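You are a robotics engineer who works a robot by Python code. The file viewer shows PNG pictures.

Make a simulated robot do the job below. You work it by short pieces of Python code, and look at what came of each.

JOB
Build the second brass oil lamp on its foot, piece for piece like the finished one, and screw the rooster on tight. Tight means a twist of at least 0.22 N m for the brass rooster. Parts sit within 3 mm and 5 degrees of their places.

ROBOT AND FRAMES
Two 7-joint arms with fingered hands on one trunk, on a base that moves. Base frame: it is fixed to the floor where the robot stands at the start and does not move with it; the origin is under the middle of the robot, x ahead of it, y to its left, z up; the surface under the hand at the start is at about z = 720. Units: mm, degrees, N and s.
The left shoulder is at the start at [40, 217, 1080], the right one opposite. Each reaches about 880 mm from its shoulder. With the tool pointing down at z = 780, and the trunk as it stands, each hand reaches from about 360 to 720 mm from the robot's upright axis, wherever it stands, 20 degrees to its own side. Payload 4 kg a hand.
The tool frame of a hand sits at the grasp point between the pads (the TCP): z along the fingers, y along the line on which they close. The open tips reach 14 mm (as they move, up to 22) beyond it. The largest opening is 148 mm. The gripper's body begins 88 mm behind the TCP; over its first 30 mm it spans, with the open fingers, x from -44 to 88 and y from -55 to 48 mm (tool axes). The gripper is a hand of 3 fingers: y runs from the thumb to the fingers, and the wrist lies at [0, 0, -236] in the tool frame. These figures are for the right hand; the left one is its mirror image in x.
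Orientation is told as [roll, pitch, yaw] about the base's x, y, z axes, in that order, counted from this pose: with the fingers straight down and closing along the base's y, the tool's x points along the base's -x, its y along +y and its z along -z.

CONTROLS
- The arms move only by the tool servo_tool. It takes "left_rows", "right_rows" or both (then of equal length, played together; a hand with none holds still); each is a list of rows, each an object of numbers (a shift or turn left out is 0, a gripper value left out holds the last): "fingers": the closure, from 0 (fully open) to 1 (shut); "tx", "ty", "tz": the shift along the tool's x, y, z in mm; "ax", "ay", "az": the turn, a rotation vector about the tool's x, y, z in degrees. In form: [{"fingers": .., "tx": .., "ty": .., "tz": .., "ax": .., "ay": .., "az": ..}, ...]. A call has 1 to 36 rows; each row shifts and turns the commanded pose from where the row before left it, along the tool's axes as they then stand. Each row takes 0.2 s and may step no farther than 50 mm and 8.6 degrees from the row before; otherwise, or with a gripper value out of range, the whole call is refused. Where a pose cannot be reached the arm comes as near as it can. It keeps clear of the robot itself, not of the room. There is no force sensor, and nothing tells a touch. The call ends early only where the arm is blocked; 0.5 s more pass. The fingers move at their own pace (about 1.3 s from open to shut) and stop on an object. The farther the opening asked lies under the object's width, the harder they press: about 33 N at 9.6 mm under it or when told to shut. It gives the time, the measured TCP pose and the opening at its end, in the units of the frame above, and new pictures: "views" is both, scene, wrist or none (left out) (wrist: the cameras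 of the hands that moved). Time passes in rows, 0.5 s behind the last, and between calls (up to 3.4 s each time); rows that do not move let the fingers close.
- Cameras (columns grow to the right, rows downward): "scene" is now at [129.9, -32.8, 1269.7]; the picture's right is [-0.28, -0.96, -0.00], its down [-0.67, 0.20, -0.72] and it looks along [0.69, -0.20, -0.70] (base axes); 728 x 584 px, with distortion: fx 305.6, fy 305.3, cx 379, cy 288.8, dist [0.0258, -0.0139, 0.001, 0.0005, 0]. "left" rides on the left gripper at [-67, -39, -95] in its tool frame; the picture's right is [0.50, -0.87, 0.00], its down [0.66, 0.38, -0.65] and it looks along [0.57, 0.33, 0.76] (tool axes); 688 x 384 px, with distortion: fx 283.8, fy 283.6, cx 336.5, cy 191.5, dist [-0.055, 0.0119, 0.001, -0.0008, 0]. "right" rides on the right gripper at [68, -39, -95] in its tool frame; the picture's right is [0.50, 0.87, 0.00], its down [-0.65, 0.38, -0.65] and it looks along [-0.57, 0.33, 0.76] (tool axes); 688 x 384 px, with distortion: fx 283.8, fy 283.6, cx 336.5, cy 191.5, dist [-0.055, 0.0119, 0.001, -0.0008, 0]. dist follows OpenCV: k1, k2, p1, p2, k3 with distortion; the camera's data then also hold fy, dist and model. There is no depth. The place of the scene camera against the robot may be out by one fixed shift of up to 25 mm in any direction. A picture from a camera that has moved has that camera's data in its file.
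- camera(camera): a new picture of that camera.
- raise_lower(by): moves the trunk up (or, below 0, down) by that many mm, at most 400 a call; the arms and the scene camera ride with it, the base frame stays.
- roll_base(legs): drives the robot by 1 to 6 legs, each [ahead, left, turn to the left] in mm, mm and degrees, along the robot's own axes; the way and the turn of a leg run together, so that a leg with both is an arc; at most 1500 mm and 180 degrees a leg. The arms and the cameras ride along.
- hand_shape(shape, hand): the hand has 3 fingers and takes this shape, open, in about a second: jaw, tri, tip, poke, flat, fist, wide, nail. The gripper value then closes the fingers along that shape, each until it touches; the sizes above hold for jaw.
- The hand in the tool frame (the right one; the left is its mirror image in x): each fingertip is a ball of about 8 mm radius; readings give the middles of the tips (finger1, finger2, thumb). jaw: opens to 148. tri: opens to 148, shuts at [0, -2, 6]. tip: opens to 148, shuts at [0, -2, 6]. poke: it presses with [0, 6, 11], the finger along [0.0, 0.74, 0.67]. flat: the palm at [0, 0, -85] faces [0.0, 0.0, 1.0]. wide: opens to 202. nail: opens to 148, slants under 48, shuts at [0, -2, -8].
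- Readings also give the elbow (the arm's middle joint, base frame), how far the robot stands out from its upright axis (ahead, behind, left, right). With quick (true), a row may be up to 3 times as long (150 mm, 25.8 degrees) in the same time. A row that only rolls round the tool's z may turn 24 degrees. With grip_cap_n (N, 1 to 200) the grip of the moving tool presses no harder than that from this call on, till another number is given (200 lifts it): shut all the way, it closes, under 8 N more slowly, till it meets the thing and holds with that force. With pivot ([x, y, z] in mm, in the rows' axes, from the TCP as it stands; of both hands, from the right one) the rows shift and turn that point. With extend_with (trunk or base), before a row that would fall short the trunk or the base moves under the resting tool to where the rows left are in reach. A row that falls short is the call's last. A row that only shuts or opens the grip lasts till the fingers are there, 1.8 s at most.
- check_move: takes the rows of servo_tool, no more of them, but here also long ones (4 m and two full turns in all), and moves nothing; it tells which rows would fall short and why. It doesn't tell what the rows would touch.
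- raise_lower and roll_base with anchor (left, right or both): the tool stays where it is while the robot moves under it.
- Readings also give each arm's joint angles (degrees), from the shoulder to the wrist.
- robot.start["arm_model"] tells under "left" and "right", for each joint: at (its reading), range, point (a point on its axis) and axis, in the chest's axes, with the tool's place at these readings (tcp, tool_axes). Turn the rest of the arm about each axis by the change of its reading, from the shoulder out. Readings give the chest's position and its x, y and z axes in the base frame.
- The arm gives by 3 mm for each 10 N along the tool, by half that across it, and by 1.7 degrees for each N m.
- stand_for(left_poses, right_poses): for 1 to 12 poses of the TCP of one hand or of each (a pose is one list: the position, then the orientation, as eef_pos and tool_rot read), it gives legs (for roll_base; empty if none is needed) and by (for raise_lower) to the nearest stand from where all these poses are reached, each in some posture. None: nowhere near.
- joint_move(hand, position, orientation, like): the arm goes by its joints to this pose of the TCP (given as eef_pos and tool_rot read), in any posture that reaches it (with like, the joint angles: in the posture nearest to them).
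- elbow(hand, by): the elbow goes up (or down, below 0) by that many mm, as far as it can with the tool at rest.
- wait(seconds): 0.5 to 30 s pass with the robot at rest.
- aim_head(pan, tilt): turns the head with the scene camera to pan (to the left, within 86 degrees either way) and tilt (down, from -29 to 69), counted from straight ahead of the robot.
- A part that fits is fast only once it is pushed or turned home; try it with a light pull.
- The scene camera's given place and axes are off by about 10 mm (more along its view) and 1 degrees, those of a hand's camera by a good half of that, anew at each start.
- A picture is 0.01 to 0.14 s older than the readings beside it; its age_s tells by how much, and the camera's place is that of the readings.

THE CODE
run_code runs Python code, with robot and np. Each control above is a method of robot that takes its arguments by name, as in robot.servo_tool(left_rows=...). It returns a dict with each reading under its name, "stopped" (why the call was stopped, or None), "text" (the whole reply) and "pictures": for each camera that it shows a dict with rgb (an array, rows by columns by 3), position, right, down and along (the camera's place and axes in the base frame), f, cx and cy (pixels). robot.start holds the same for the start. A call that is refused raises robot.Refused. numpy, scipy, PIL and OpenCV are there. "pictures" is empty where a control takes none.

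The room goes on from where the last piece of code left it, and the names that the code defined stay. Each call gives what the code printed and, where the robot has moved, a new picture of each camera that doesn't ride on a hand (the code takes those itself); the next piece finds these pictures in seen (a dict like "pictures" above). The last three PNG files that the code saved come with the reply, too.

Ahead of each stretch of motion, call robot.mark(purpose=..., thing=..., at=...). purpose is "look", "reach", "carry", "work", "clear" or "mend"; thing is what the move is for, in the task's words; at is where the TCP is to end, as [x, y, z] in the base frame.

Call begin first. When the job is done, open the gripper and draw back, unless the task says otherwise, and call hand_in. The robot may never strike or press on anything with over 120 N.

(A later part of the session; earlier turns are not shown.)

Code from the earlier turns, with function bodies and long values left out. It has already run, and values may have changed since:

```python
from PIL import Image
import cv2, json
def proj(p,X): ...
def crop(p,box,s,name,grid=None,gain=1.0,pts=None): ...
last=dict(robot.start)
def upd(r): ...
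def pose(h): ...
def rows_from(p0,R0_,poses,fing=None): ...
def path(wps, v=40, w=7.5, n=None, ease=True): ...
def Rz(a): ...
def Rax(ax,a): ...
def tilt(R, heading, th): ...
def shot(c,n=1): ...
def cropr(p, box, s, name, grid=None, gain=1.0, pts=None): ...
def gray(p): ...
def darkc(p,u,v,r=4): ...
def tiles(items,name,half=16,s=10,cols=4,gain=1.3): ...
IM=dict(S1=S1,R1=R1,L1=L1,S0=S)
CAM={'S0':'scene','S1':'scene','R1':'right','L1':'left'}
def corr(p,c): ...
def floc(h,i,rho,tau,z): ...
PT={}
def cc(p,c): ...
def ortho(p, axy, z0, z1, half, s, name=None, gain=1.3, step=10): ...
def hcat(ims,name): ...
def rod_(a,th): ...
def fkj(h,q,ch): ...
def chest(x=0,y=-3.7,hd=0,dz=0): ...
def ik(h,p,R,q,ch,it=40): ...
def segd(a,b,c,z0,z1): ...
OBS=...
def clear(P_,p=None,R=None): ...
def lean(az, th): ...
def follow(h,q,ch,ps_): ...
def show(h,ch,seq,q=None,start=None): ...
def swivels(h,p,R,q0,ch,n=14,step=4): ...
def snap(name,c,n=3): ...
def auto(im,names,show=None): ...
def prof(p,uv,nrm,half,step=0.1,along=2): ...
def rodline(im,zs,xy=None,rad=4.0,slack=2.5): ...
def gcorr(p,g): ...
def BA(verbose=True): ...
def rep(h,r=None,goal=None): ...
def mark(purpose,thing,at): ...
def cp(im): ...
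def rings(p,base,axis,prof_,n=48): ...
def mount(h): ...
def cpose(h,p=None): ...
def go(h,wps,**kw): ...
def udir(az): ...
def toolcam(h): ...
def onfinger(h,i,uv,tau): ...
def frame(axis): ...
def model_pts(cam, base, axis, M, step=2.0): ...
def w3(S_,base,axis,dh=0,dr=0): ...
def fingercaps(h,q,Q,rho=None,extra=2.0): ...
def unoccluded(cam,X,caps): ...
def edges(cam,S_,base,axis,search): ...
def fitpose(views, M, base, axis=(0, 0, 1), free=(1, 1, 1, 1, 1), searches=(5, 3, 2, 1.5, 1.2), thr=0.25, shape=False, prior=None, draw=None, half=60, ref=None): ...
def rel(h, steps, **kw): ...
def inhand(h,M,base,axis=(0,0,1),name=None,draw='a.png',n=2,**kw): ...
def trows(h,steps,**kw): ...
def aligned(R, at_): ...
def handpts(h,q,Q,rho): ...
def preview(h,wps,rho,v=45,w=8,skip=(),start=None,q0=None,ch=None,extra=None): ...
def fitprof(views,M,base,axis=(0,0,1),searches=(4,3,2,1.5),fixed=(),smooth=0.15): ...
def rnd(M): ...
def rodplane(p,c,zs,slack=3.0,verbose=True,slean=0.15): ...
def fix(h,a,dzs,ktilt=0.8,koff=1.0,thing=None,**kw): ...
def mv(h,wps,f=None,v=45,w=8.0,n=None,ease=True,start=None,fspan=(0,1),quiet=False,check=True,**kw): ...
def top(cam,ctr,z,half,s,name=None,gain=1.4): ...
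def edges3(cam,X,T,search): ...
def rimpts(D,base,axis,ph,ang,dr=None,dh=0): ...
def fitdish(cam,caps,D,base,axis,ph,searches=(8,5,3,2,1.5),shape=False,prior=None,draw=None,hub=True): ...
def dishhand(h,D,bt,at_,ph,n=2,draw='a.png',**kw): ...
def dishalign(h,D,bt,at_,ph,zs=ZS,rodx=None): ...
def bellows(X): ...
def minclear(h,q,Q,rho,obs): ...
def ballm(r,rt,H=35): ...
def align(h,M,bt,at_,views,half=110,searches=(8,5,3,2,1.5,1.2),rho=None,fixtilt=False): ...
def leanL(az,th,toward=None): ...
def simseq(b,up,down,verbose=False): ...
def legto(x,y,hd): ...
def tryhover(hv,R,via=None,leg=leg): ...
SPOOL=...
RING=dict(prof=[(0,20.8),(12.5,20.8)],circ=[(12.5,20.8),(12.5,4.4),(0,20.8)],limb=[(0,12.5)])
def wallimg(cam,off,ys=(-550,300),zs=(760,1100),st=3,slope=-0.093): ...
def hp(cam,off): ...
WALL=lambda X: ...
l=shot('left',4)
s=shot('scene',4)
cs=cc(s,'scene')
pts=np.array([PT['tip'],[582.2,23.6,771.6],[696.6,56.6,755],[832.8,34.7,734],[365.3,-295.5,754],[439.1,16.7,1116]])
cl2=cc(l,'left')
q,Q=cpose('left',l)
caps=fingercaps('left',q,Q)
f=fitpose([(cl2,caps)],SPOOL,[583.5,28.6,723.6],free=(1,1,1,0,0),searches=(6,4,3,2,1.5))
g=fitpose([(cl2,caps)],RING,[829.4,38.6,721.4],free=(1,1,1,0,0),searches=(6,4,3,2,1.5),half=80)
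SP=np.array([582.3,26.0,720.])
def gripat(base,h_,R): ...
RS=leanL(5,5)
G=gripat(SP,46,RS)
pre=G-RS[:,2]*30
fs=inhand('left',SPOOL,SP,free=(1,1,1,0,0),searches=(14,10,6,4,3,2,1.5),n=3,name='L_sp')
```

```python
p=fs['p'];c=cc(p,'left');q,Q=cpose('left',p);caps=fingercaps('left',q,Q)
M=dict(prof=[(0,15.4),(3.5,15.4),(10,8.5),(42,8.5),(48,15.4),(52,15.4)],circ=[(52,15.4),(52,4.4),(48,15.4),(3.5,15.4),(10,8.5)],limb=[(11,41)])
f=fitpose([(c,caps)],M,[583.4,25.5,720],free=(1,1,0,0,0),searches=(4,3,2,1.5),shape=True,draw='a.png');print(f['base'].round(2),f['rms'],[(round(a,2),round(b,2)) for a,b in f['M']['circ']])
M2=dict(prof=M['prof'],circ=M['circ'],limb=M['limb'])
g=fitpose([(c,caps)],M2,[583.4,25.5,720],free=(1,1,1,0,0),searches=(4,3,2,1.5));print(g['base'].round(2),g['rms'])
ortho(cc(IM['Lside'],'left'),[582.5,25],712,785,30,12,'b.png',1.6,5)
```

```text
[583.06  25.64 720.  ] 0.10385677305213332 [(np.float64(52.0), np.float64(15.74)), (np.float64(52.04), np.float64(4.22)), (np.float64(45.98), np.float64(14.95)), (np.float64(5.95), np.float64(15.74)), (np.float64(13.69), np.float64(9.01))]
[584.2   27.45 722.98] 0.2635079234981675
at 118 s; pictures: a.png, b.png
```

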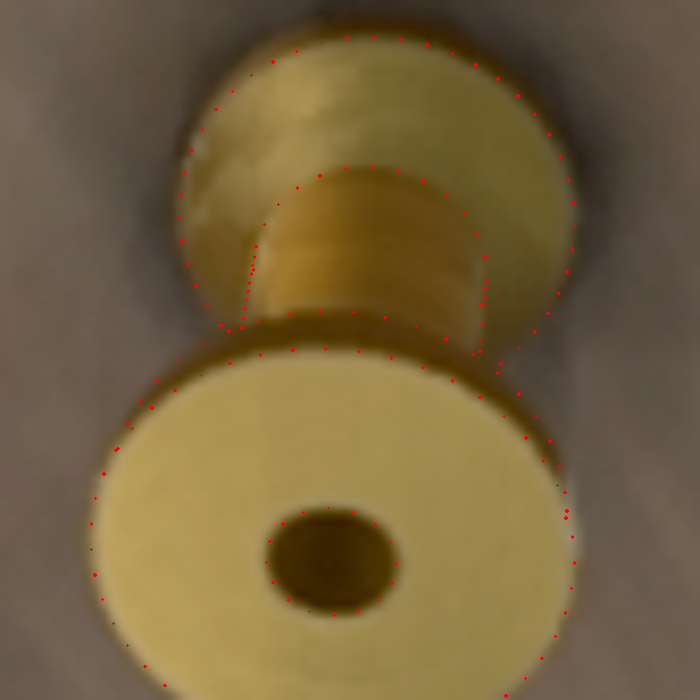

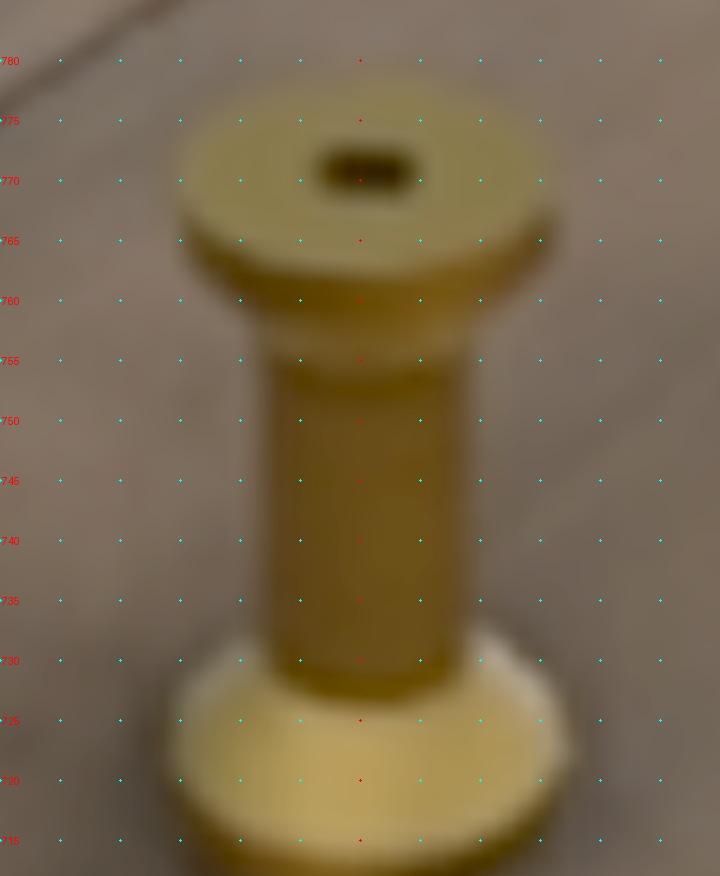

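```python
SPOOL=dict(prof=[(0,15.7),(5.5,15.7),(13.3,9.0),(38.7,9.0),(46.5,15.7),(52,15.7)],circ=[(52,15.7),(52,4.25),(46.5,15.7),(5.5,15.7),(13.3,9.0),(0,15.7)],limb=[(14,38)])
SP=np.array([583.1,25.7,720.]);G=gripat(SP,44.5,RS)
mark('reach','spool-shaped piece of the lamp',G)
q,Q=cpose('left',fs['p']);d=G-q
r=rel('left',[(d*0.4,0.65),(d*0.4,0.67),(d*0.2,0.68)])
f2=inhand('left',SPOOL,SP,free=(1,1,1,0,0),searches=(6,4,3,2,1.5),n=2)
print('axis at tip level in tool',(f2['bt']+f2['at']*(f2['bt'][2]-6)/-f2['at'][2]).round(2),'h',((f2['bt'][2]-6)/-f2['at'][2]).round(1))
```

```text
t 119.6 stop None left [585.8  25.3 771.6] [5.1, 0.0, 95.4] open 47.0 tips [[-26.7, 15.7, 5.5], [26.6, 15.8, 6.2], [0.4, -32.2, 6.2]] q [85.6, 96.2, -100.2, 114.0, -117.3, 90.6, 67.3] elb [577.9, 297.7, 1074.6] chest [16.3, 142.1, 1079.5]
  cam-pose [584.7  25.6 770.8] moved [ -0.5  -1.  -31.4]
base [581.64  25.63 719.04] tilt [0. 0.] in tool [-0.25 -1.52 51.79] [-1.000e-04  8.740e-02 -9.962e-01] sd [0.05 0.07 0.11] rms 0.24 [189]
axis at tip level in tool [-0.26  2.5   6.  ] h 46.0
at 120 s; pictures: scene, a.png
```

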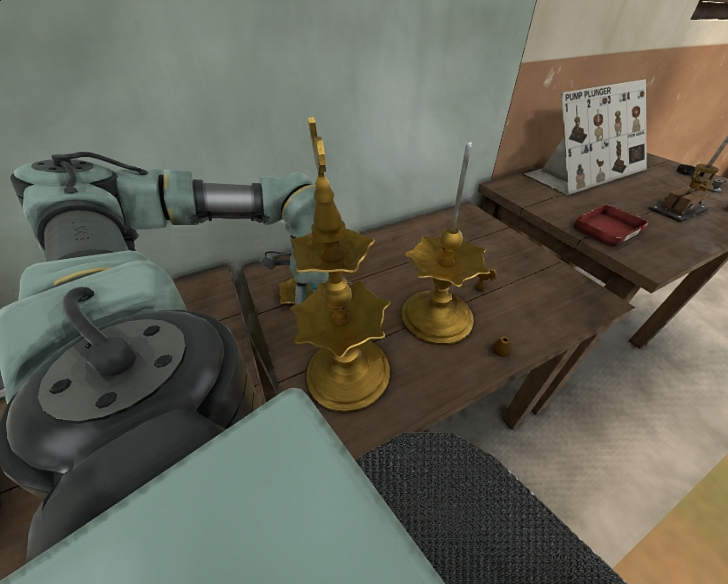

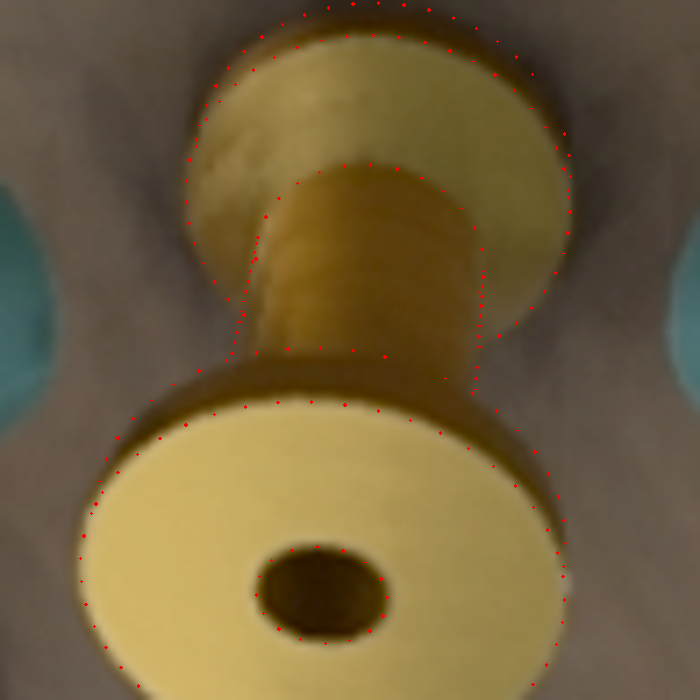

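```python
r=trows('left',[((-0.2,2.2,1.8),0.73),((0,0,0),1.0)],grip_cap_n=7)
r=trows('left',[((0,0,0),1.0)],grip_cap_n=16)
f2=inhand('left',SPOOL,f2['base'],searches=(6,4,3,2,1.5),n=2)
print('axis at tip level in tool',(f2['bt']+f2['at']*(f2['bt'][2]-6)/-f2['at'][2]).round(2),'h',((f2['bt'][2]-6)/-f2['at'][2]).round(1))
Image.fromarray(f2['p']['rgb']).resize((1376,768),Image.LANCZOS).save('l.png')
```

```text
t 121.4 stop None left [584.   25.4 769.6] [5.1, 0.1, 95.4] open 25.7 tips [[-14.6, 7.1, 4.2], [16.1, 8.2, 5.4], [-0.4, -15.8, 4.0]] q [85.4, 96.3, -100.4, 114.5, -117.3, 90.1, 67.9] elb [576.7, 298.4, 1074.4] chest [16.4, 142.1, 1079.5]
t 122.0 stop None left [584.1  25.3 769.7] [5.1, 0.1, 95.4] open 23.9 tips [[-11.4, 7.7, 3.6], [12.3, 6.8, 3.2], [0.0, -15.5, 2.4]] q [85.4, 96.3, -100.4, 114.5, -117.3, 90.1, 67.9] elb [576.7, 298.4, 1074.4] chest [16.4, 142.1, 1079.5]
base [583.99  27.54 733.28] tilt [5.49 4.59] in tool [-1.07 -3.72 35.8 ] [-0.0685 -0.0151 -0.9975] sd [0.05 0.07 0.11 0.09 0.09] rms 0.15 [104]
axis at tip level in tool [-3.12 -4.17  6.  ] h 29.9
at 122 s; pictures: scene, a.png, l.png
```

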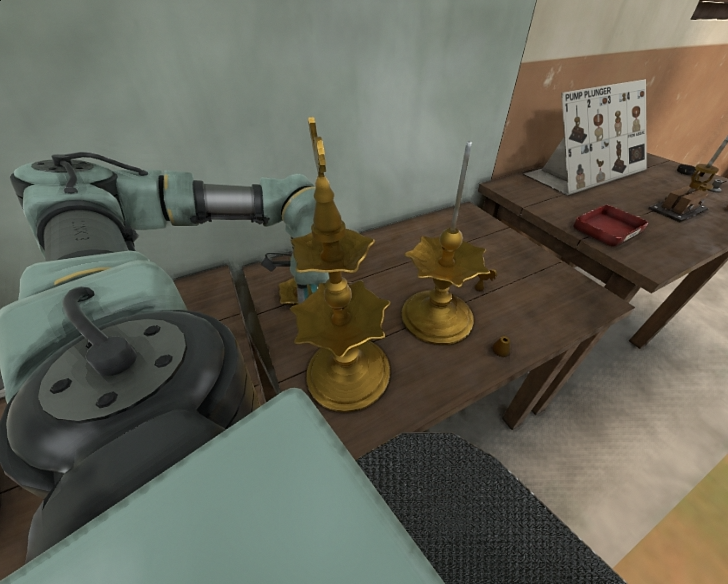

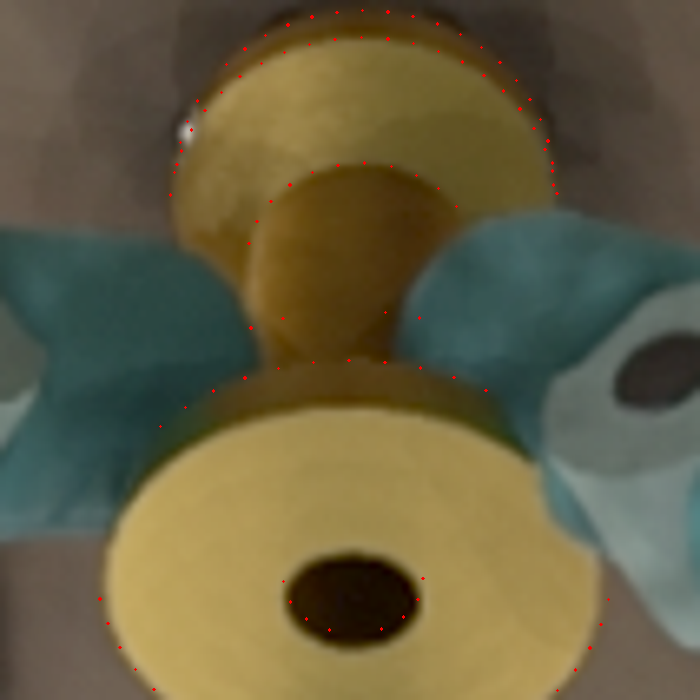

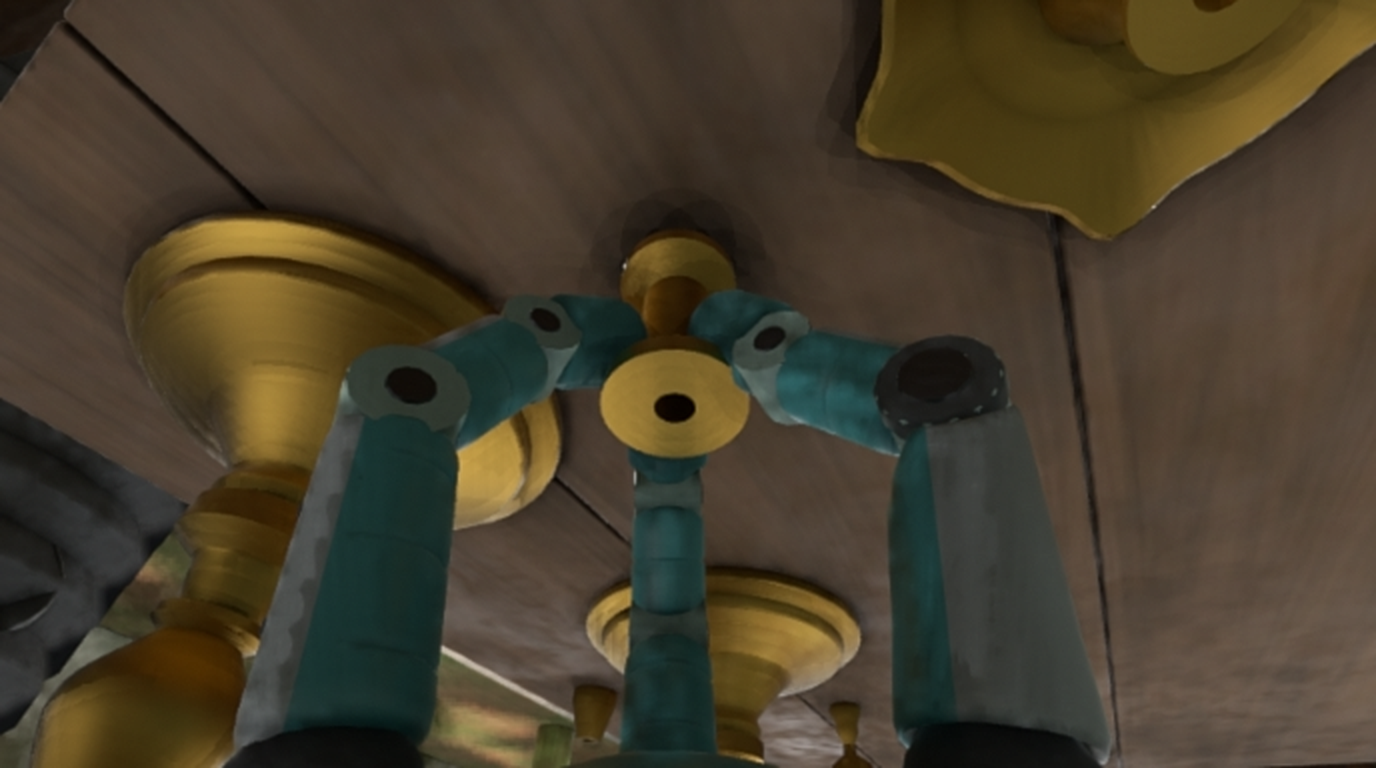

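```python
q,Q=cpose('left')
f2=inhand('left',SPOOL,q+Q@[0,0,38],-Q[:,2],searches=(10,6,4,3,2,1.5),n=3)
print('axis at tip level in tool',(f2['bt']+f2['at']*(f2['bt'][2]-6)/-f2['at'][2]).round(2),'h',((f2['bt'][2]-6)/-f2['at'][2]).round(1))
```

```text
base [583.4   26.87 730.07] tilt [3.62 0.51] in tool [-0.46 -3.36 39.05] [-7.000e-04  2.450e-02 -9.997e-01] sd [0.06 0.08 0.12 0.08 0.09] rms 0.12 [107]
axis at tip level in tool [-0.48 -2.55  6.  ] h 33.1
at 122 s; pictures: a.png
```

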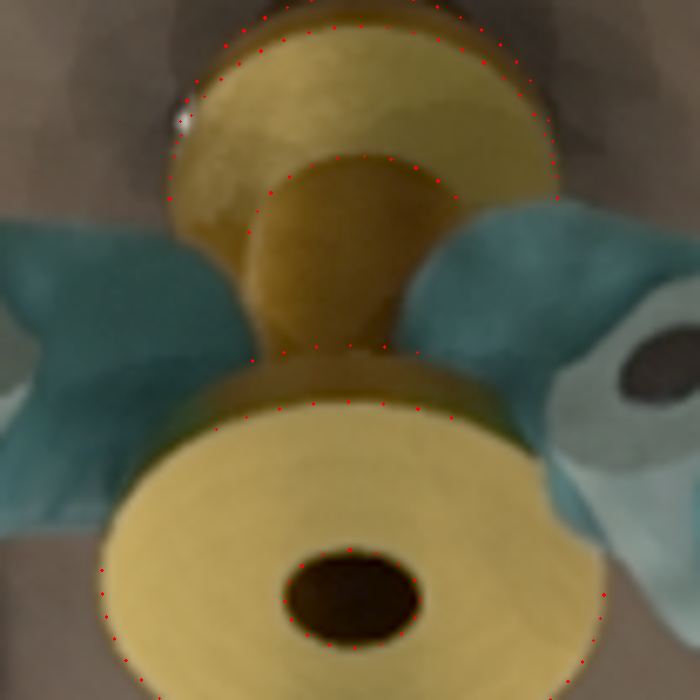

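```python
BT,AT=f2['bt'],f2['at'];ROD=np.array([498.5,-219.5])
def chn(dz=0): return (np.array(last['chest position'])+[0,0,dz],np.array(last['chest axes']).T)
def sim2(up,down):
    q=np.array(last['left_joint angles']);ch=chn(up);cur=fkj('left',q,ch)[:2];print('up',up,'down',down)
    def arm(nm,wps):
        nonlocal q,cur
        o=follow('left',q,ch,path([cur]+[(np.array(p_,float),R) for p_,R in wps],ease=False));q=o[-1][0];cur=fkj('left',q,ch)[:2]
        print('   ',nm,min(clear(P_)['fin'] for _,_,P_ in o),min(clear(P_)['tube'] for _,_,P_ in o),'e',int(max(e for _,e,_ in o)),q.round().astype(int).tolist(),o[-1][2][3].round().astype(int).tolist(),'maxj6',int(max(j[5] for j,_,_ in o)))
    arm('top',[([590,-50,1080],lean(-8,3)),([550,-160,1155],lean(-22,0)),([498,-220,1154],lean(-30,0))]);arm('low',[([498,-220,1021],lean(-30,0))])
    arm('small',[([498,-220,1120],lean(-30,0)),([640,-100,1060],lean(-50,0)),([696,57,800],lean(-78,0)),([696,57,752],lean(-78,0))])
    arm('top',[([680,-20,1000],lean(-105,0)),([600,-160,1150],lean(-135,0)),([498,-220,1150],lean(-150,0))]);arm('low',[([498,-220,1037],lean(-150,0))])
    arm('away',[([498,-220,1120],lean(-150,0)),([660,-80,1100],lean(-160,0)),([790,30,800+up-down],lean(-175,3))])
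    ch=chn(down);cur=fkj('left',q,ch)[:2];arm('ring',[([831,36,734],lean(-175,3))])
    arm('lift',[([790,30,800],lean(-175,3))])
    ch=chn(up);cur=fkj('left',q,ch)[:2];arm('top',[([660,-60,1120],lean(-175,0)),([590,-160,1130],lean(-175,0)),([498,-220,1130],lean(-175,0))]);arm('low',[([498,-220,1051],lean(-175,0))])
for up,down in[(170,-30),(200,-45),(230,-60)]: sim2(up,down)
```

```text
up 170 down -30
    top 61 255 e 0 [103, 53, -83, 91, -133, 136, 31] [569, 37, 1305] maxj6 138
    low 17 301 e 0 [83, 55, -78, 97, -134, 120, 42] [577, 46, 1224] maxj6 132
    small 29 169 e 0 [61, 80, -111, 77, -95, 48, -24] [595, 216, 1194] maxj6 131
    top 63 186 e 0 [104, 53, -86, 92, -130, 133, -88] [569, 39, 1308] maxj6 135
    low 26 311 e 0 [87, 56, -81, 97, -131, 119, -78] [577, 46, 1240] maxj6 128
    away 38 263 e 0 [96, 87, -99, 70, -124, 104, -152] [595, 240, 1247] maxj6 129
    ring 55 66 e 0 [86, 80, -103, 52, -108, 88, -157] [600, 197, 1032] maxj6 95
    lift 69 66 e 0 [99, 86, -102, 70, -124, 104, -152] [595, 240, 1048] maxj6 103
    top 57 266 e 0 [101, 54, -85, 93, -130, 131, -110] [572, 40, 1296] maxj6 134
    low 31 316 e 0 [90, 56, -82, 97, -131, 121, -104] [577, 45, 1249] maxj6 125
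up 200 down -45
    top 76 284 e 0 [101, 54, -86, 94, -129, 129, 36] [572, 41, 1324] maxj6 131
    low 40 322 e 0 [82, 56, -82, 97, -131, 112, 46] [577, 48, 1250] maxj6 124
    small 53 176 e 0 [57, 76, -111, 72, -90, 43, -25] [593, 199, 1205] maxj6 124
    top 88 195 e 0 [103, 54, -89, 94, -126, 125, -82] [572, 43, 1330] maxj6 127
    low 52 334 e 0 [87, 56, -87, 97, -128, 111, -73] [578, 48, 1267] maxj6 120
    away 64 296 e 0 [101, 87, -101, 70, -126, 107, -154] [595, 240, 1280] maxj6 121
    ring 56 54 e 0 [90, 80, -105, 53, -110, 90, -158] [600, 200, 1023] maxj6 98
    lift 69 54 e 0 [103, 86, -103, 70, -126, 107, -154] [595, 240, 1036] maxj6 107
    top 84 297 e 0 [101, 55, -90, 95, -125, 122, -105] [574, 45, 1322] maxj6 125
    low 59 341 e 0 [90, 56, -89, 97, -126, 112, -99] [578, 48, 1279] maxj6 116
up 230 down -60
    top 82 313 e 0 [99, 55, -88, 95, -126, 122, 40] [575, 45, 1344] maxj6 124
    low 63 344 e 0 [81, 56, -86, 96, -129, 105, 49] [576, 48, 1273] maxj6 118
    small 77 181 e 0 [52, 72, -110, 66, -84, 40, -29] [589, 184, 1212] maxj6 117
    top 112 196 e 0 [102, 55, -93, 95, -123, 118, -78] [575, 47, 1353] maxj6 120
    low 77 358 e 0 [87, 56, -92, 97, -125, 104, -70] [578, 47, 1294] maxj6 113
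    away 90 328 e 0 [105, 86, -102, 70, -129, 111, -156] [595, 240, 1313] maxj6 113
    ring 57 43 e 0 [94, 81, -107, 53, -112, 93, -159] [600, 203, 1013] maxj6 101
    lift 69 42 e 0 [107, 86, -105, 70, -128, 111, -156] [595, 240, 1024] maxj6 110
    top 111 328 e 0 [101, 55, -96, 96, -121, 114, -100] [576, 48, 1348] maxj6 117
    low 86 367 e 0 [91, 56, -95, 97, -123, 104, -95] [578, 47, 1307] maxj6 108
at 122 s; pictures: none, as the robot has not moved
```

```python
q,Q=cpose('left');mark('carry','spool-shaped piece of the lamp',q+[0,0,220])
r=upd(robot.raise_lower(by=220));rep('left',r)
q,Q=cpose('left')
f2=inhand('left',SPOOL,q+Q@BT,Q@AT,searches=(6,4,3,2,1.5),n=3);BT,AT=f2['bt'],f2['at']
def over(R,bt,at_,z,xy=None):
    R=aligned(R,at_);xy=ROD if xy is None else xy;return (np.r_[xy,z]-R@bt,R)
W=over(lean(-30,0),BT,AT,1116);print(W[0])
wps=[(np.array([592,-55,1085.]),lean(-8,3)),(np.array([555,-160,1158.]),lean(-22,0)),W]
j=preview('left',wps,15,extra=[((0,-3,25),16)])
```

```text
t 125.5 stop None left [584.5  25.5 989.7] [5.1, 0.0, 95.3] open 22.9 tips [[-12.7, 6.5, 2.7], [11.4, 4.6, 3.1], [0.0, -15.5, 2.4]] q [87.3, 96.4, -102.0, 114.5, -117.6, 90.6, 67.7] elb [574.4, 298.8, 1293.0] chest [15.1, 140.1, 1298.8]
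base [585.88  26.7  950.07] tilt [2.83 1.  ] in tool [-0.42 -4.87 39.1 ] [-0.0121  0.0373 -0.9992] sd [0.07 0.09 0.12 0.09 0.09] rms 0.21 [115]
[ 495.09672484 -218.57325151 1155.24668685]
0 [ 588.   14. 1007.] hand {} low 966 arm {} q [  89   95  -99  113 -118   96   64] e0
1 [ 591.  -13. 1042.] hand {} low 1000 arm {} q [  91   91  -95  111 -120  105   57] e0
2 [ 592.  -44. 1074.] hand {} low 1033 arm {} q [  94   86  -91  108 -123  113   51] e0
3 [ 590.  -76. 1104.] hand {} low 1063 arm {} q [  97   80  -90  105 -125  119   45] e0
4 [ 580. -108. 1133.] hand {} low 1091 arm {} q [ 100   75  -89  102 -127  124   41] e0
5 [ 564. -143. 1155.] hand {} low 1113 arm {} q [ 103   69  -90   99 -128  127   38] e0
6 [ 540. -180. 1158.] hand {} low 1116 arm {} q [ 102   62  -90   96 -127  126   37] e0
7 [ 507. -209. 1156.] hand {'rod': 14} low 1115 arm {} q [ 101   56  -89   94 -126  126   37] e0
8 [ 495. -219. 1155.] hand {'rod': 12} low 1114 arm {} q [ 101   54  -89   93 -125  126   37] e0
at 125 s; pictures: scene, a.png
```

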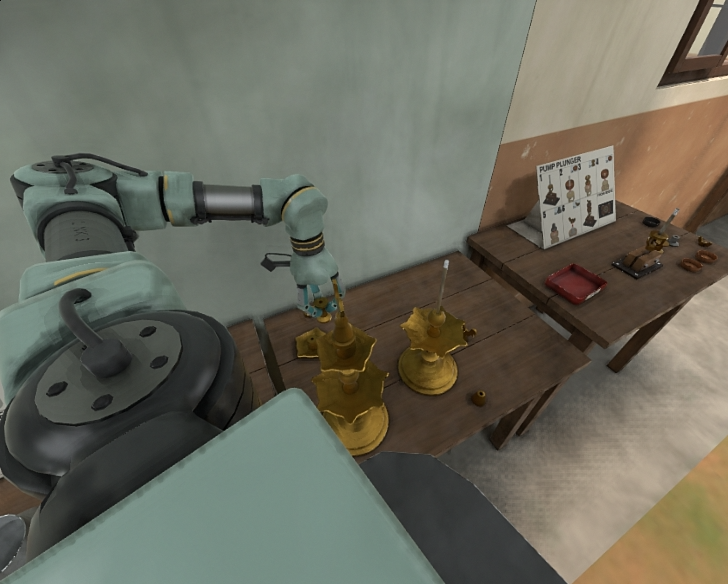

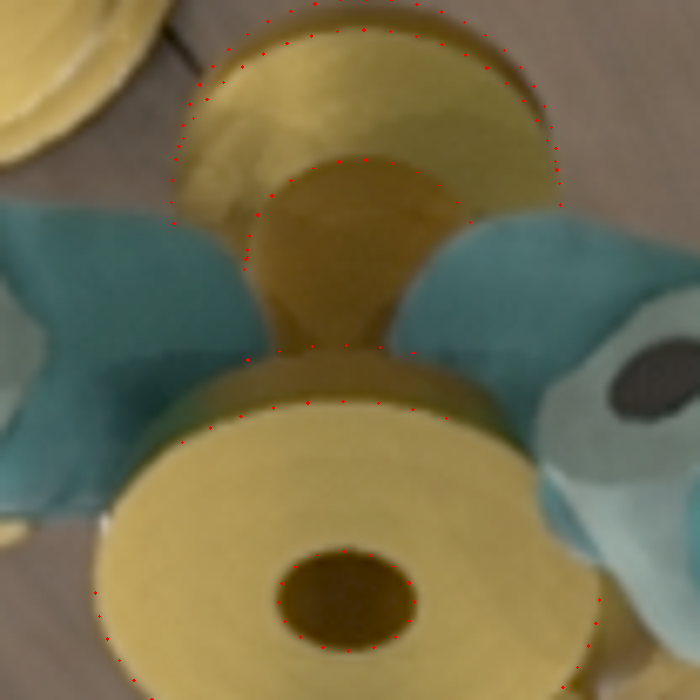

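```python
SPOOL['circ']=[c for c in SPOOL['circ'] if c!=(0,15.7)]+[(1.0,15.7)];SPOOL['prof'][0]=(1.0,15.7)
wps=[(np.array([592,-55,1087.]),lean(-8,3)),(np.array([555,-160,1161.]),lean(-22,0)),W]
mark('carry','spool-shaped piece of the lamp',W[0])
r=go('left',wps,grip_cap_n=10)
p=shot('left',3);s=shot('scene',5)
Image.fromarray(p['rgb']).resize((1376,768),Image.LANCZOS).save('l.png')
uv=proj(cc(s,'scene'),PT['tip'])[0];crop(s,(int(uv[0])-50,int(uv[1])-70,int(uv[0])+50,int(uv[1])+70),7,'b.png',None,1.4)
```

```text
t 127.8 stop None left [ 491.8 -217.9 1155. ] [2.0, -0.6, 59.7] open 23.3 tips [[-13.8, 4.8, 2.9], [13.3, 4.7, 2.9], [0.5, -13.5, 3.6]] q [100.7, 55.1, -89.5, 95.1, -124.3, 123.4, 39.3] elb [572.0, 44.7, 1343.9] chest [13.8, 137.9, 1303.1]
  cam-pose [ 491.3 -218.7 1154.2] err [-3.8 -0.1 -1.1] [-0.19 -0.19 -0.29]
at 128 s; pictures: scene, l.png, b.png
```

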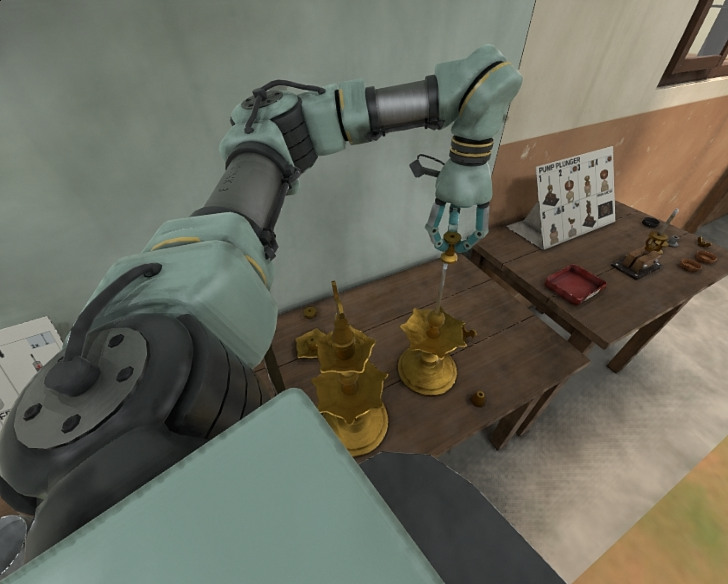

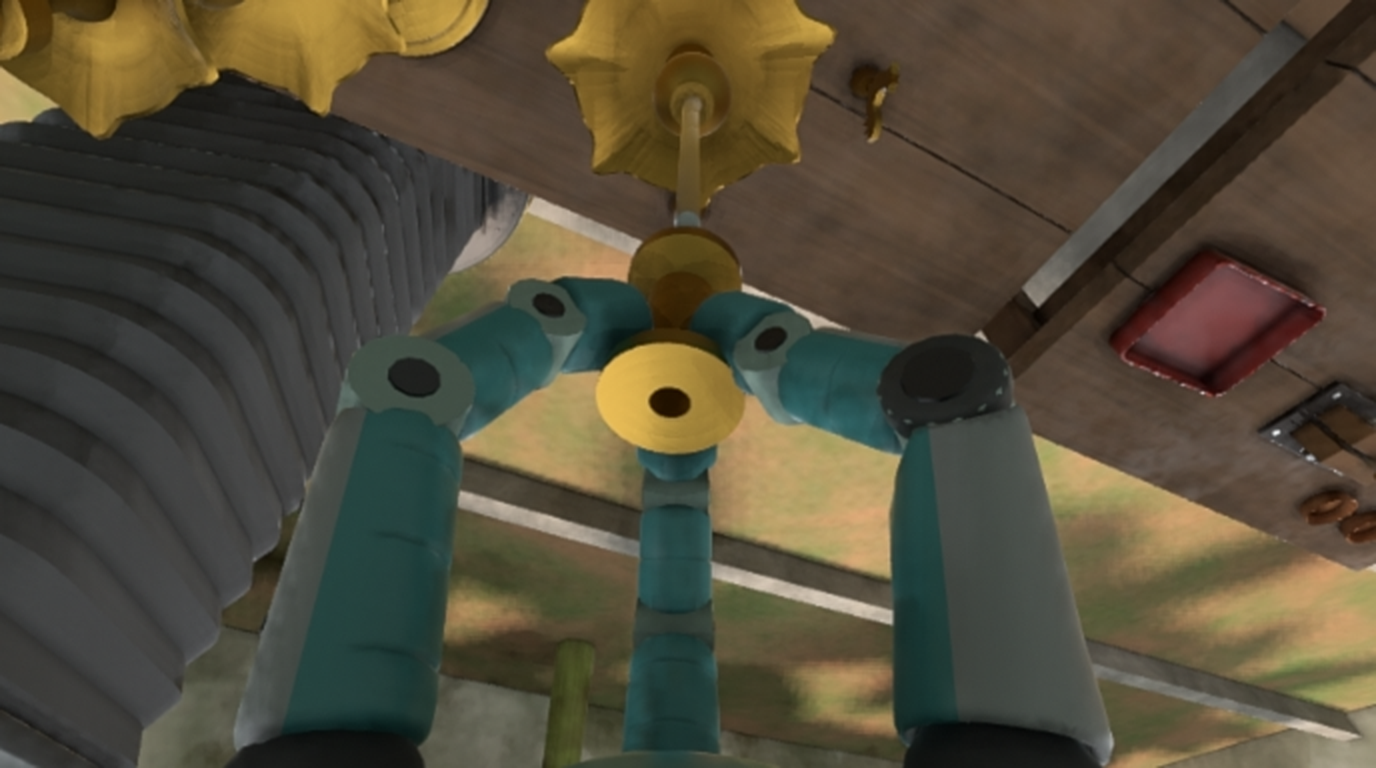

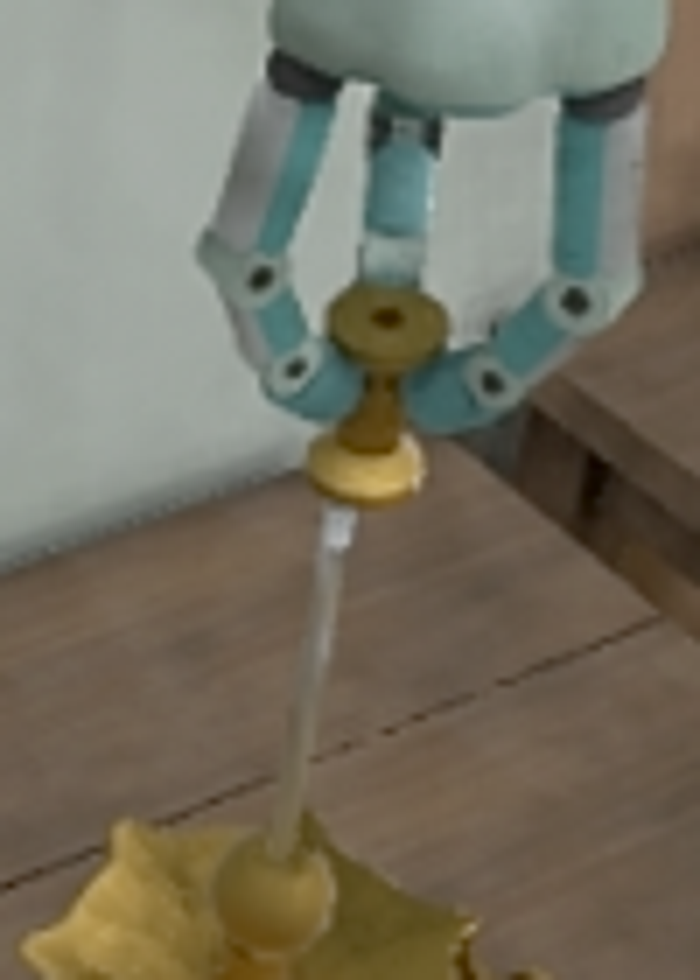

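```python
rodplane.__defaults__=(5.0,True,0.15)
ZH=[1010,1020,1030,1040,1050,1060,1070,1080,1088]
ZS=[985,995,1005,1015,1025,1035,1045,1055,1065,1075,1083,1090]
a=align('left',SPOOL,BT,AT,[(p,'left',ZH),(s,'scene',ZS)])
```

```text
rod left at tip [ 497.45 -219.07] lean -0.00 res [-0.    0.08 -0.04  0.04  0.11 -0.   -0.   -0.19 -0.03]
   left base [ 495.18 -220.32 1114.55] tilt [-1.26  2.35] lat 0.00 lat tilt -2.67 n [ 0.48 -0.88  0.  ] rms 0.15 [111]
  rod scene at tip [ 499.   -219.51] lean 0.12 res [ 3.6  -0.46 -0.48 -0.07  0.13 -0.31 -0.22  0.48  1.26  1.73  1.6   1.38]
   scene base [ 493.14 -218.2  1114.96] tilt [-0.92  2.45] lat -2.57 lat tilt 1.25 n [ 0.61  0.79 -0.  ] rms 0.10 [133]
offset from rod [-2.46 -1.35] tilt [-1.1   2.44] in tool [-0.07 -5.47 39.49] [-0.0352  0.0723 -0.9968]
at 128 s; pictures: a.png
```

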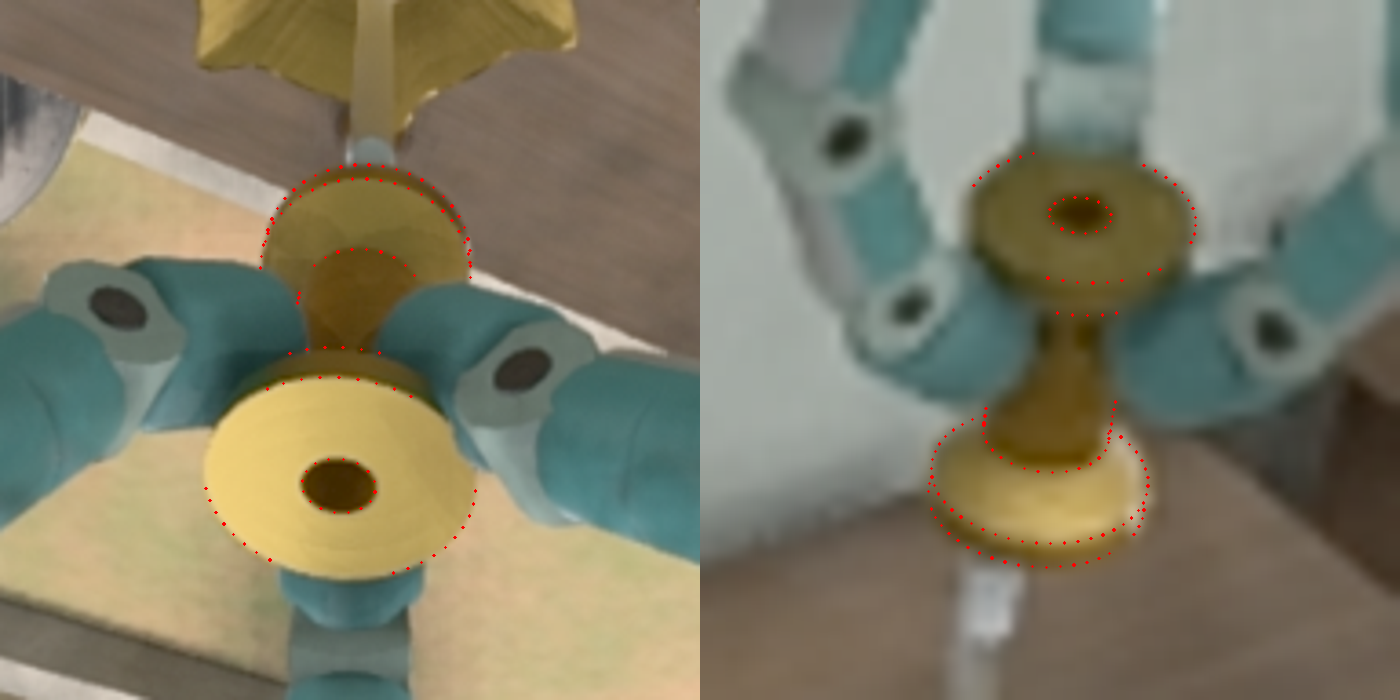

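```python
s=shot('scene',10);cs=cc(s,'scene')
a1=ortho(cs,[499,-219.5],940,1170,25,5,None,1.2);arr=np.array(a1).astype(float)
def orthoraw(p,axy,z0,z1,half,s):
    d=np.array(axy)-p['position'][:2];d/=np.linalg.norm(d);e=np.array([-d[1],d[0]])
    xs=np.arange(-half,half,1/s);zs=np.arange(z1,z0,-1/s);XX,ZZ=np.meshgrid(xs,zs)
    X=np.stack([axy[0]+XX*e[0],axy[1]+XX*e[1],ZZ],-1).reshape(-1,3);uv=proj(p,X).reshape(*XX.shape,2).astype(np.float32)
    return xs,zs,cv2.remap(p['rgb'].astype(np.float32),uv[...,0],uv[...,1],cv2.INTER_CUBIC)
xs,zs,im=orthoraw(cs,[499,-219.5],940,1170,25,5)
b1=Image.fromarray(np.clip((im[:,::-1]-55)*4,0,255).astype(np.uint8));hcat([a1,b1],'a.png')
for z0,z1 in[(1095,1103),(1085,1095),(1070,1085),(1050,1070),(1030,1050),(1010,1030),(990,1010)]:
    pr=im[(zs>z0)&(zs<z1)].mean(0);bg=(pr[(xs<-8)&(xs>-12)].mean(0)+pr[(xs>9)&(xs<13)].mean(0))/2;dv=np.linalg.norm(pr-bg,axis=1)
    print(z0,z1,np.interp(np.arange(-7,9),xs,dv).round().astype(int))
```

```text
1095 1103 [ 9  9 13 13  5 22 25 22 20 18 17 14 13  9  7 10]
1085 1095 [  3   7  10   8  36  94 134 135 125 124 117  98  66  32   8   5]
1070 1085 [ 5  5  7  8  5 16 35 49 54 58 60 54 36 17  5  2]
1050 1070 [ 3  1  1  3 17 39 55 57 47 35 26 18 10  4  5  5]
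1030 1050 [ 4  6  4  5 20 41 54 49 35 23 17 14 13  9  5  4]
1010 1030 [ 1  1  1  2  7 13 18 18 14  9  6  8  8  5  1  3]
990 1010 [ 5  4  2  6 16 26 27 21 11  5  5  6  5  3  2  2]
at 128 s; pictures: a.png
```

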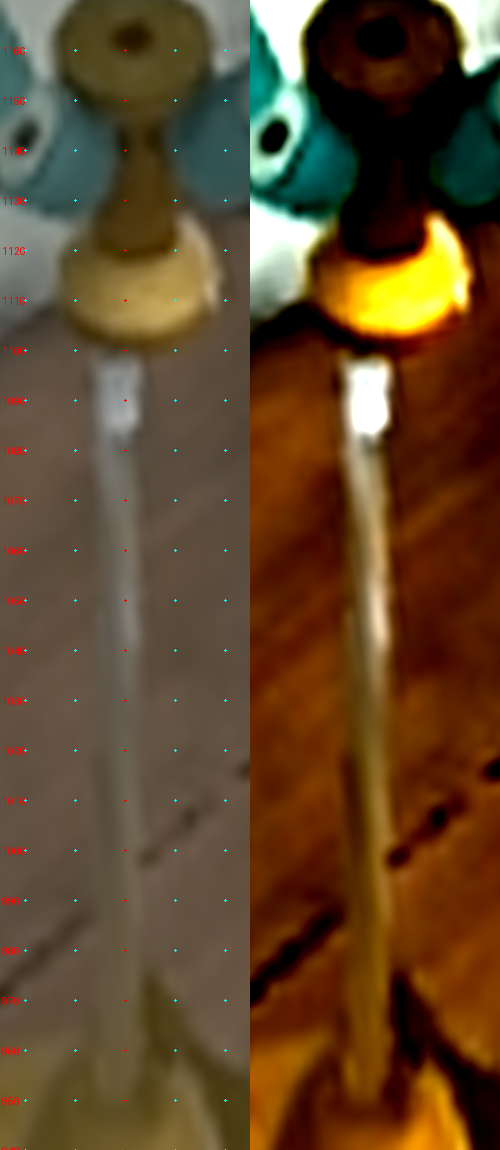

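```python
ZB=[1085,1087,1089,1091,1093]
a=align('left',SPOOL,a['bt'],a['at'],[(shot('left',3),'left',ZH),(s,'scene',ZB)])
SREF=s;P0REF=rodplane(s,'scene',ZB,verbose=False)[0]
r=fix('left',a,[-3,-3],ktilt=0.9,thing='spool-shaped piece of the lamp')
p=shot('left',3);s=shot('scene',6)
def latshift(s,ref=None,z0=880,z1=965,half=30):
    ref=SREF if ref is None else ref
    _,_,A=orthoraw(cc(ref,'scene'),ROD,z0,z1,half,5);_,_,B=orthoraw(cc(s,'scene'),ROD,z0-6,z1+6,half+6,5)
    m=cv2.matchTemplate(B,A,cv2.TM_CCOEFF_NORMED);j,i=np.unravel_index(m.argmax(),m.shape);return (i-30)/5,-(j-30)/5,m.max()
print(latshift(s))
a=align('left',SPOOL,a['bt'],a['at'],[(p,'left',ZH[:-1]),(s,'scene',[1085,1086,1087,1088])])
```

```text
rod left at tip [ 497.46 -219.09] lean -0.00 res [ 0.    0.08 -0.04  0.    0.07 -0.04  0.   -0.19 -0.03]
   left base [ 495.18 -220.33 1114.56] tilt [-1.26  2.38] lat -0.00 lat tilt -2.69 n [ 0.48 -0.88  0.  ] rms 0.14 [113]
  rod scene at tip [ 499.93 -218.32] lean 0.00 res [ 0.   0.   0.  -0.2  0. ]
   scene base [ 493.01 -218.1  1115.06] tilt [-0.88  2.44] lat -4.06 lat tilt 1.39 n [ 0.61  0.79 -0.  ] rms 0.11 [134]
offset from rod [-3.88 -2.13] tilt [-0.99  2.52] in tool [-0.06 -5.48 39.48] [-0.0356  0.0726 -0.9967]
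t 128.6 stop None left [ 496.6 -219.1 1149.8] [4.1, -2.2, 59.8] open 23.3 tips [[-12.9, 5.4, 3.3], [13.3, 4.7, 2.9], [0.5, -13.5, 3.6]] q [100.7, 54.3, -91.0, 91.9, -123.5, 124.6, 36.4] elb [571.6, 39.7, 1345.3] chest [13.8, 137.4, 1303.1]
(np.float64(-0.4), np.float64(0.0), np.float32(0.9805558))
  rod left at tip [ 496.82 -217.61] lean 0.03 res [-0.09 -0.01 -0.02  0.06  0.01  0.04  0.98 -0.38]
   left base [ 497.81 -216.06 1108.66] tilt [ 0.54 -1.01] lat -1.00 lat tilt 1.12 n [ 0.41 -0.91 -0.  ] rms 0.13 [111]
  rod scene at tip [ 499.46 -218.92] lean -0.00 res [-0.  -0.  -0.   0.2]
   scene base [ 496.67 -215.57 1111.03] tilt [ 0.08 -0.82] lat 0.95 lat tilt -0.59 n [0.61 0.79 0.  ] rms 0.20 [138]
offset from rod [0.08 1.13] tilt [ 0.39 -1.05] in tool [-0.12 -4.46 39.48] [-0.0274  0.054  -0.9982]
at 129 s; pictures: scene, a.png
```

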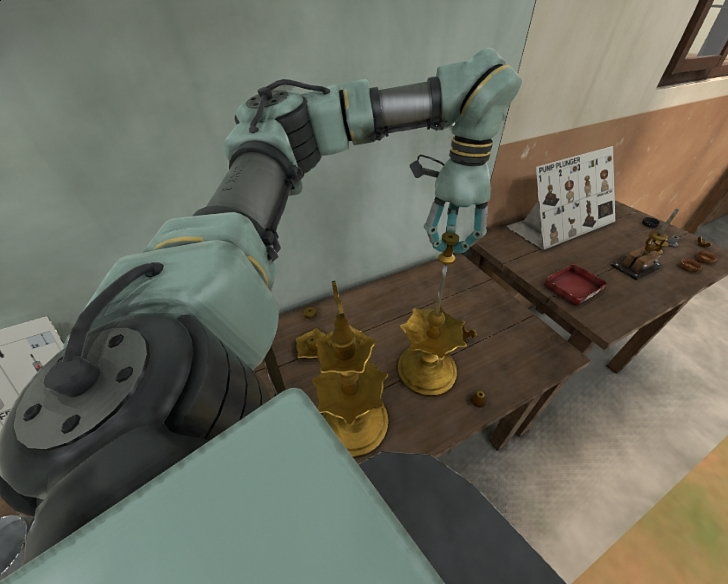

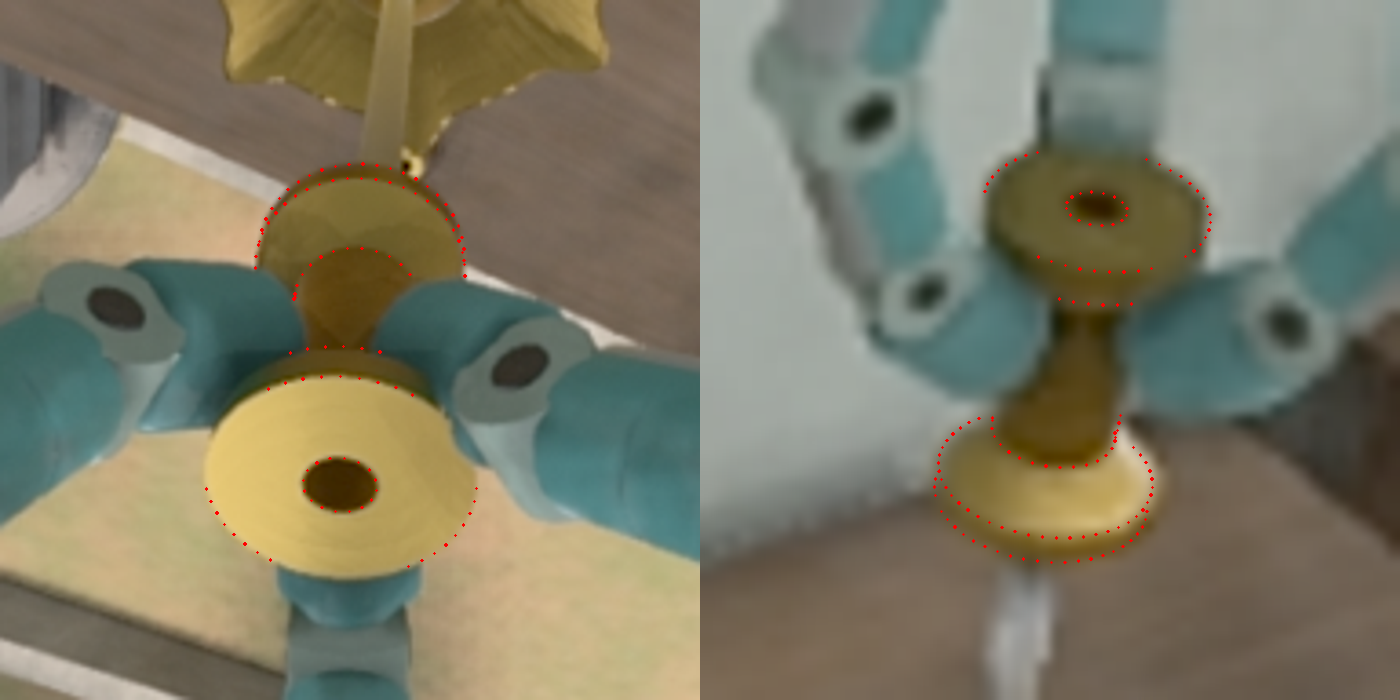

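```python
r=fix('left',a,[-2,-3,-3,-4,-5],ktilt=0.6,koff=0.9,thing='spool-shaped piece of the lamp')
p=shot('left',3);s=shot('scene',6);print(latshift(s))
a=align('left',SPOOL,a['bt'],a['at'],[(p,'left',[990,1000,1010,1020,1030,1040]),(s,'scene',[1040,1050,1060,1070])])
```

```text
t 130.1 stop None left [ 497.8 -218.8 1133.8] [3.5, -1.7, 59.7] open 23.2 tips [[-12.9, 5.4, 3.3], [12.8, 6.1, 4.3], [0.5, -13.5, 3.6]] q [98.3, 54.8, -90.2, 93.0, -123.9, 122.0, 38.3] elb [572.6, 41.6, 1335.2] chest [13.7, 137.6, 1303.1]
(np.float64(-0.6), np.float64(-0.2), np.float32(0.97418255))
  rod left at tip [ 497.32 -218.57] lean 0.02 res [-0.01 -0.02 -0.02  0.02  0.01  0.01]
   left base [ 499.49 -217.5  1092.58] tilt [-0.34 -0.67] lat -0.06 lat tilt 0.44 n [ 0.42 -0.91 -0.  ] rms 0.15 [112]
  rod scene at tip [ 498.52 -220.13] lean -0.00 res [-0.08  0.43 -0.18  0.02]
   scene base [ 497.71 -216.74 1093.62] tilt [-0.5 -0.5] lat 2.18 lat tilt -0.71 n [0.61 0.79 0.  ] rms 0.19 [135]
offset from rod [2.17 1.07] tilt [-0.33 -0.64] in tool [-0.6  -4.51 39.52] [-0.0164  0.0615 -0.998 ]
at 130 s; pictures: scene, a.png
```

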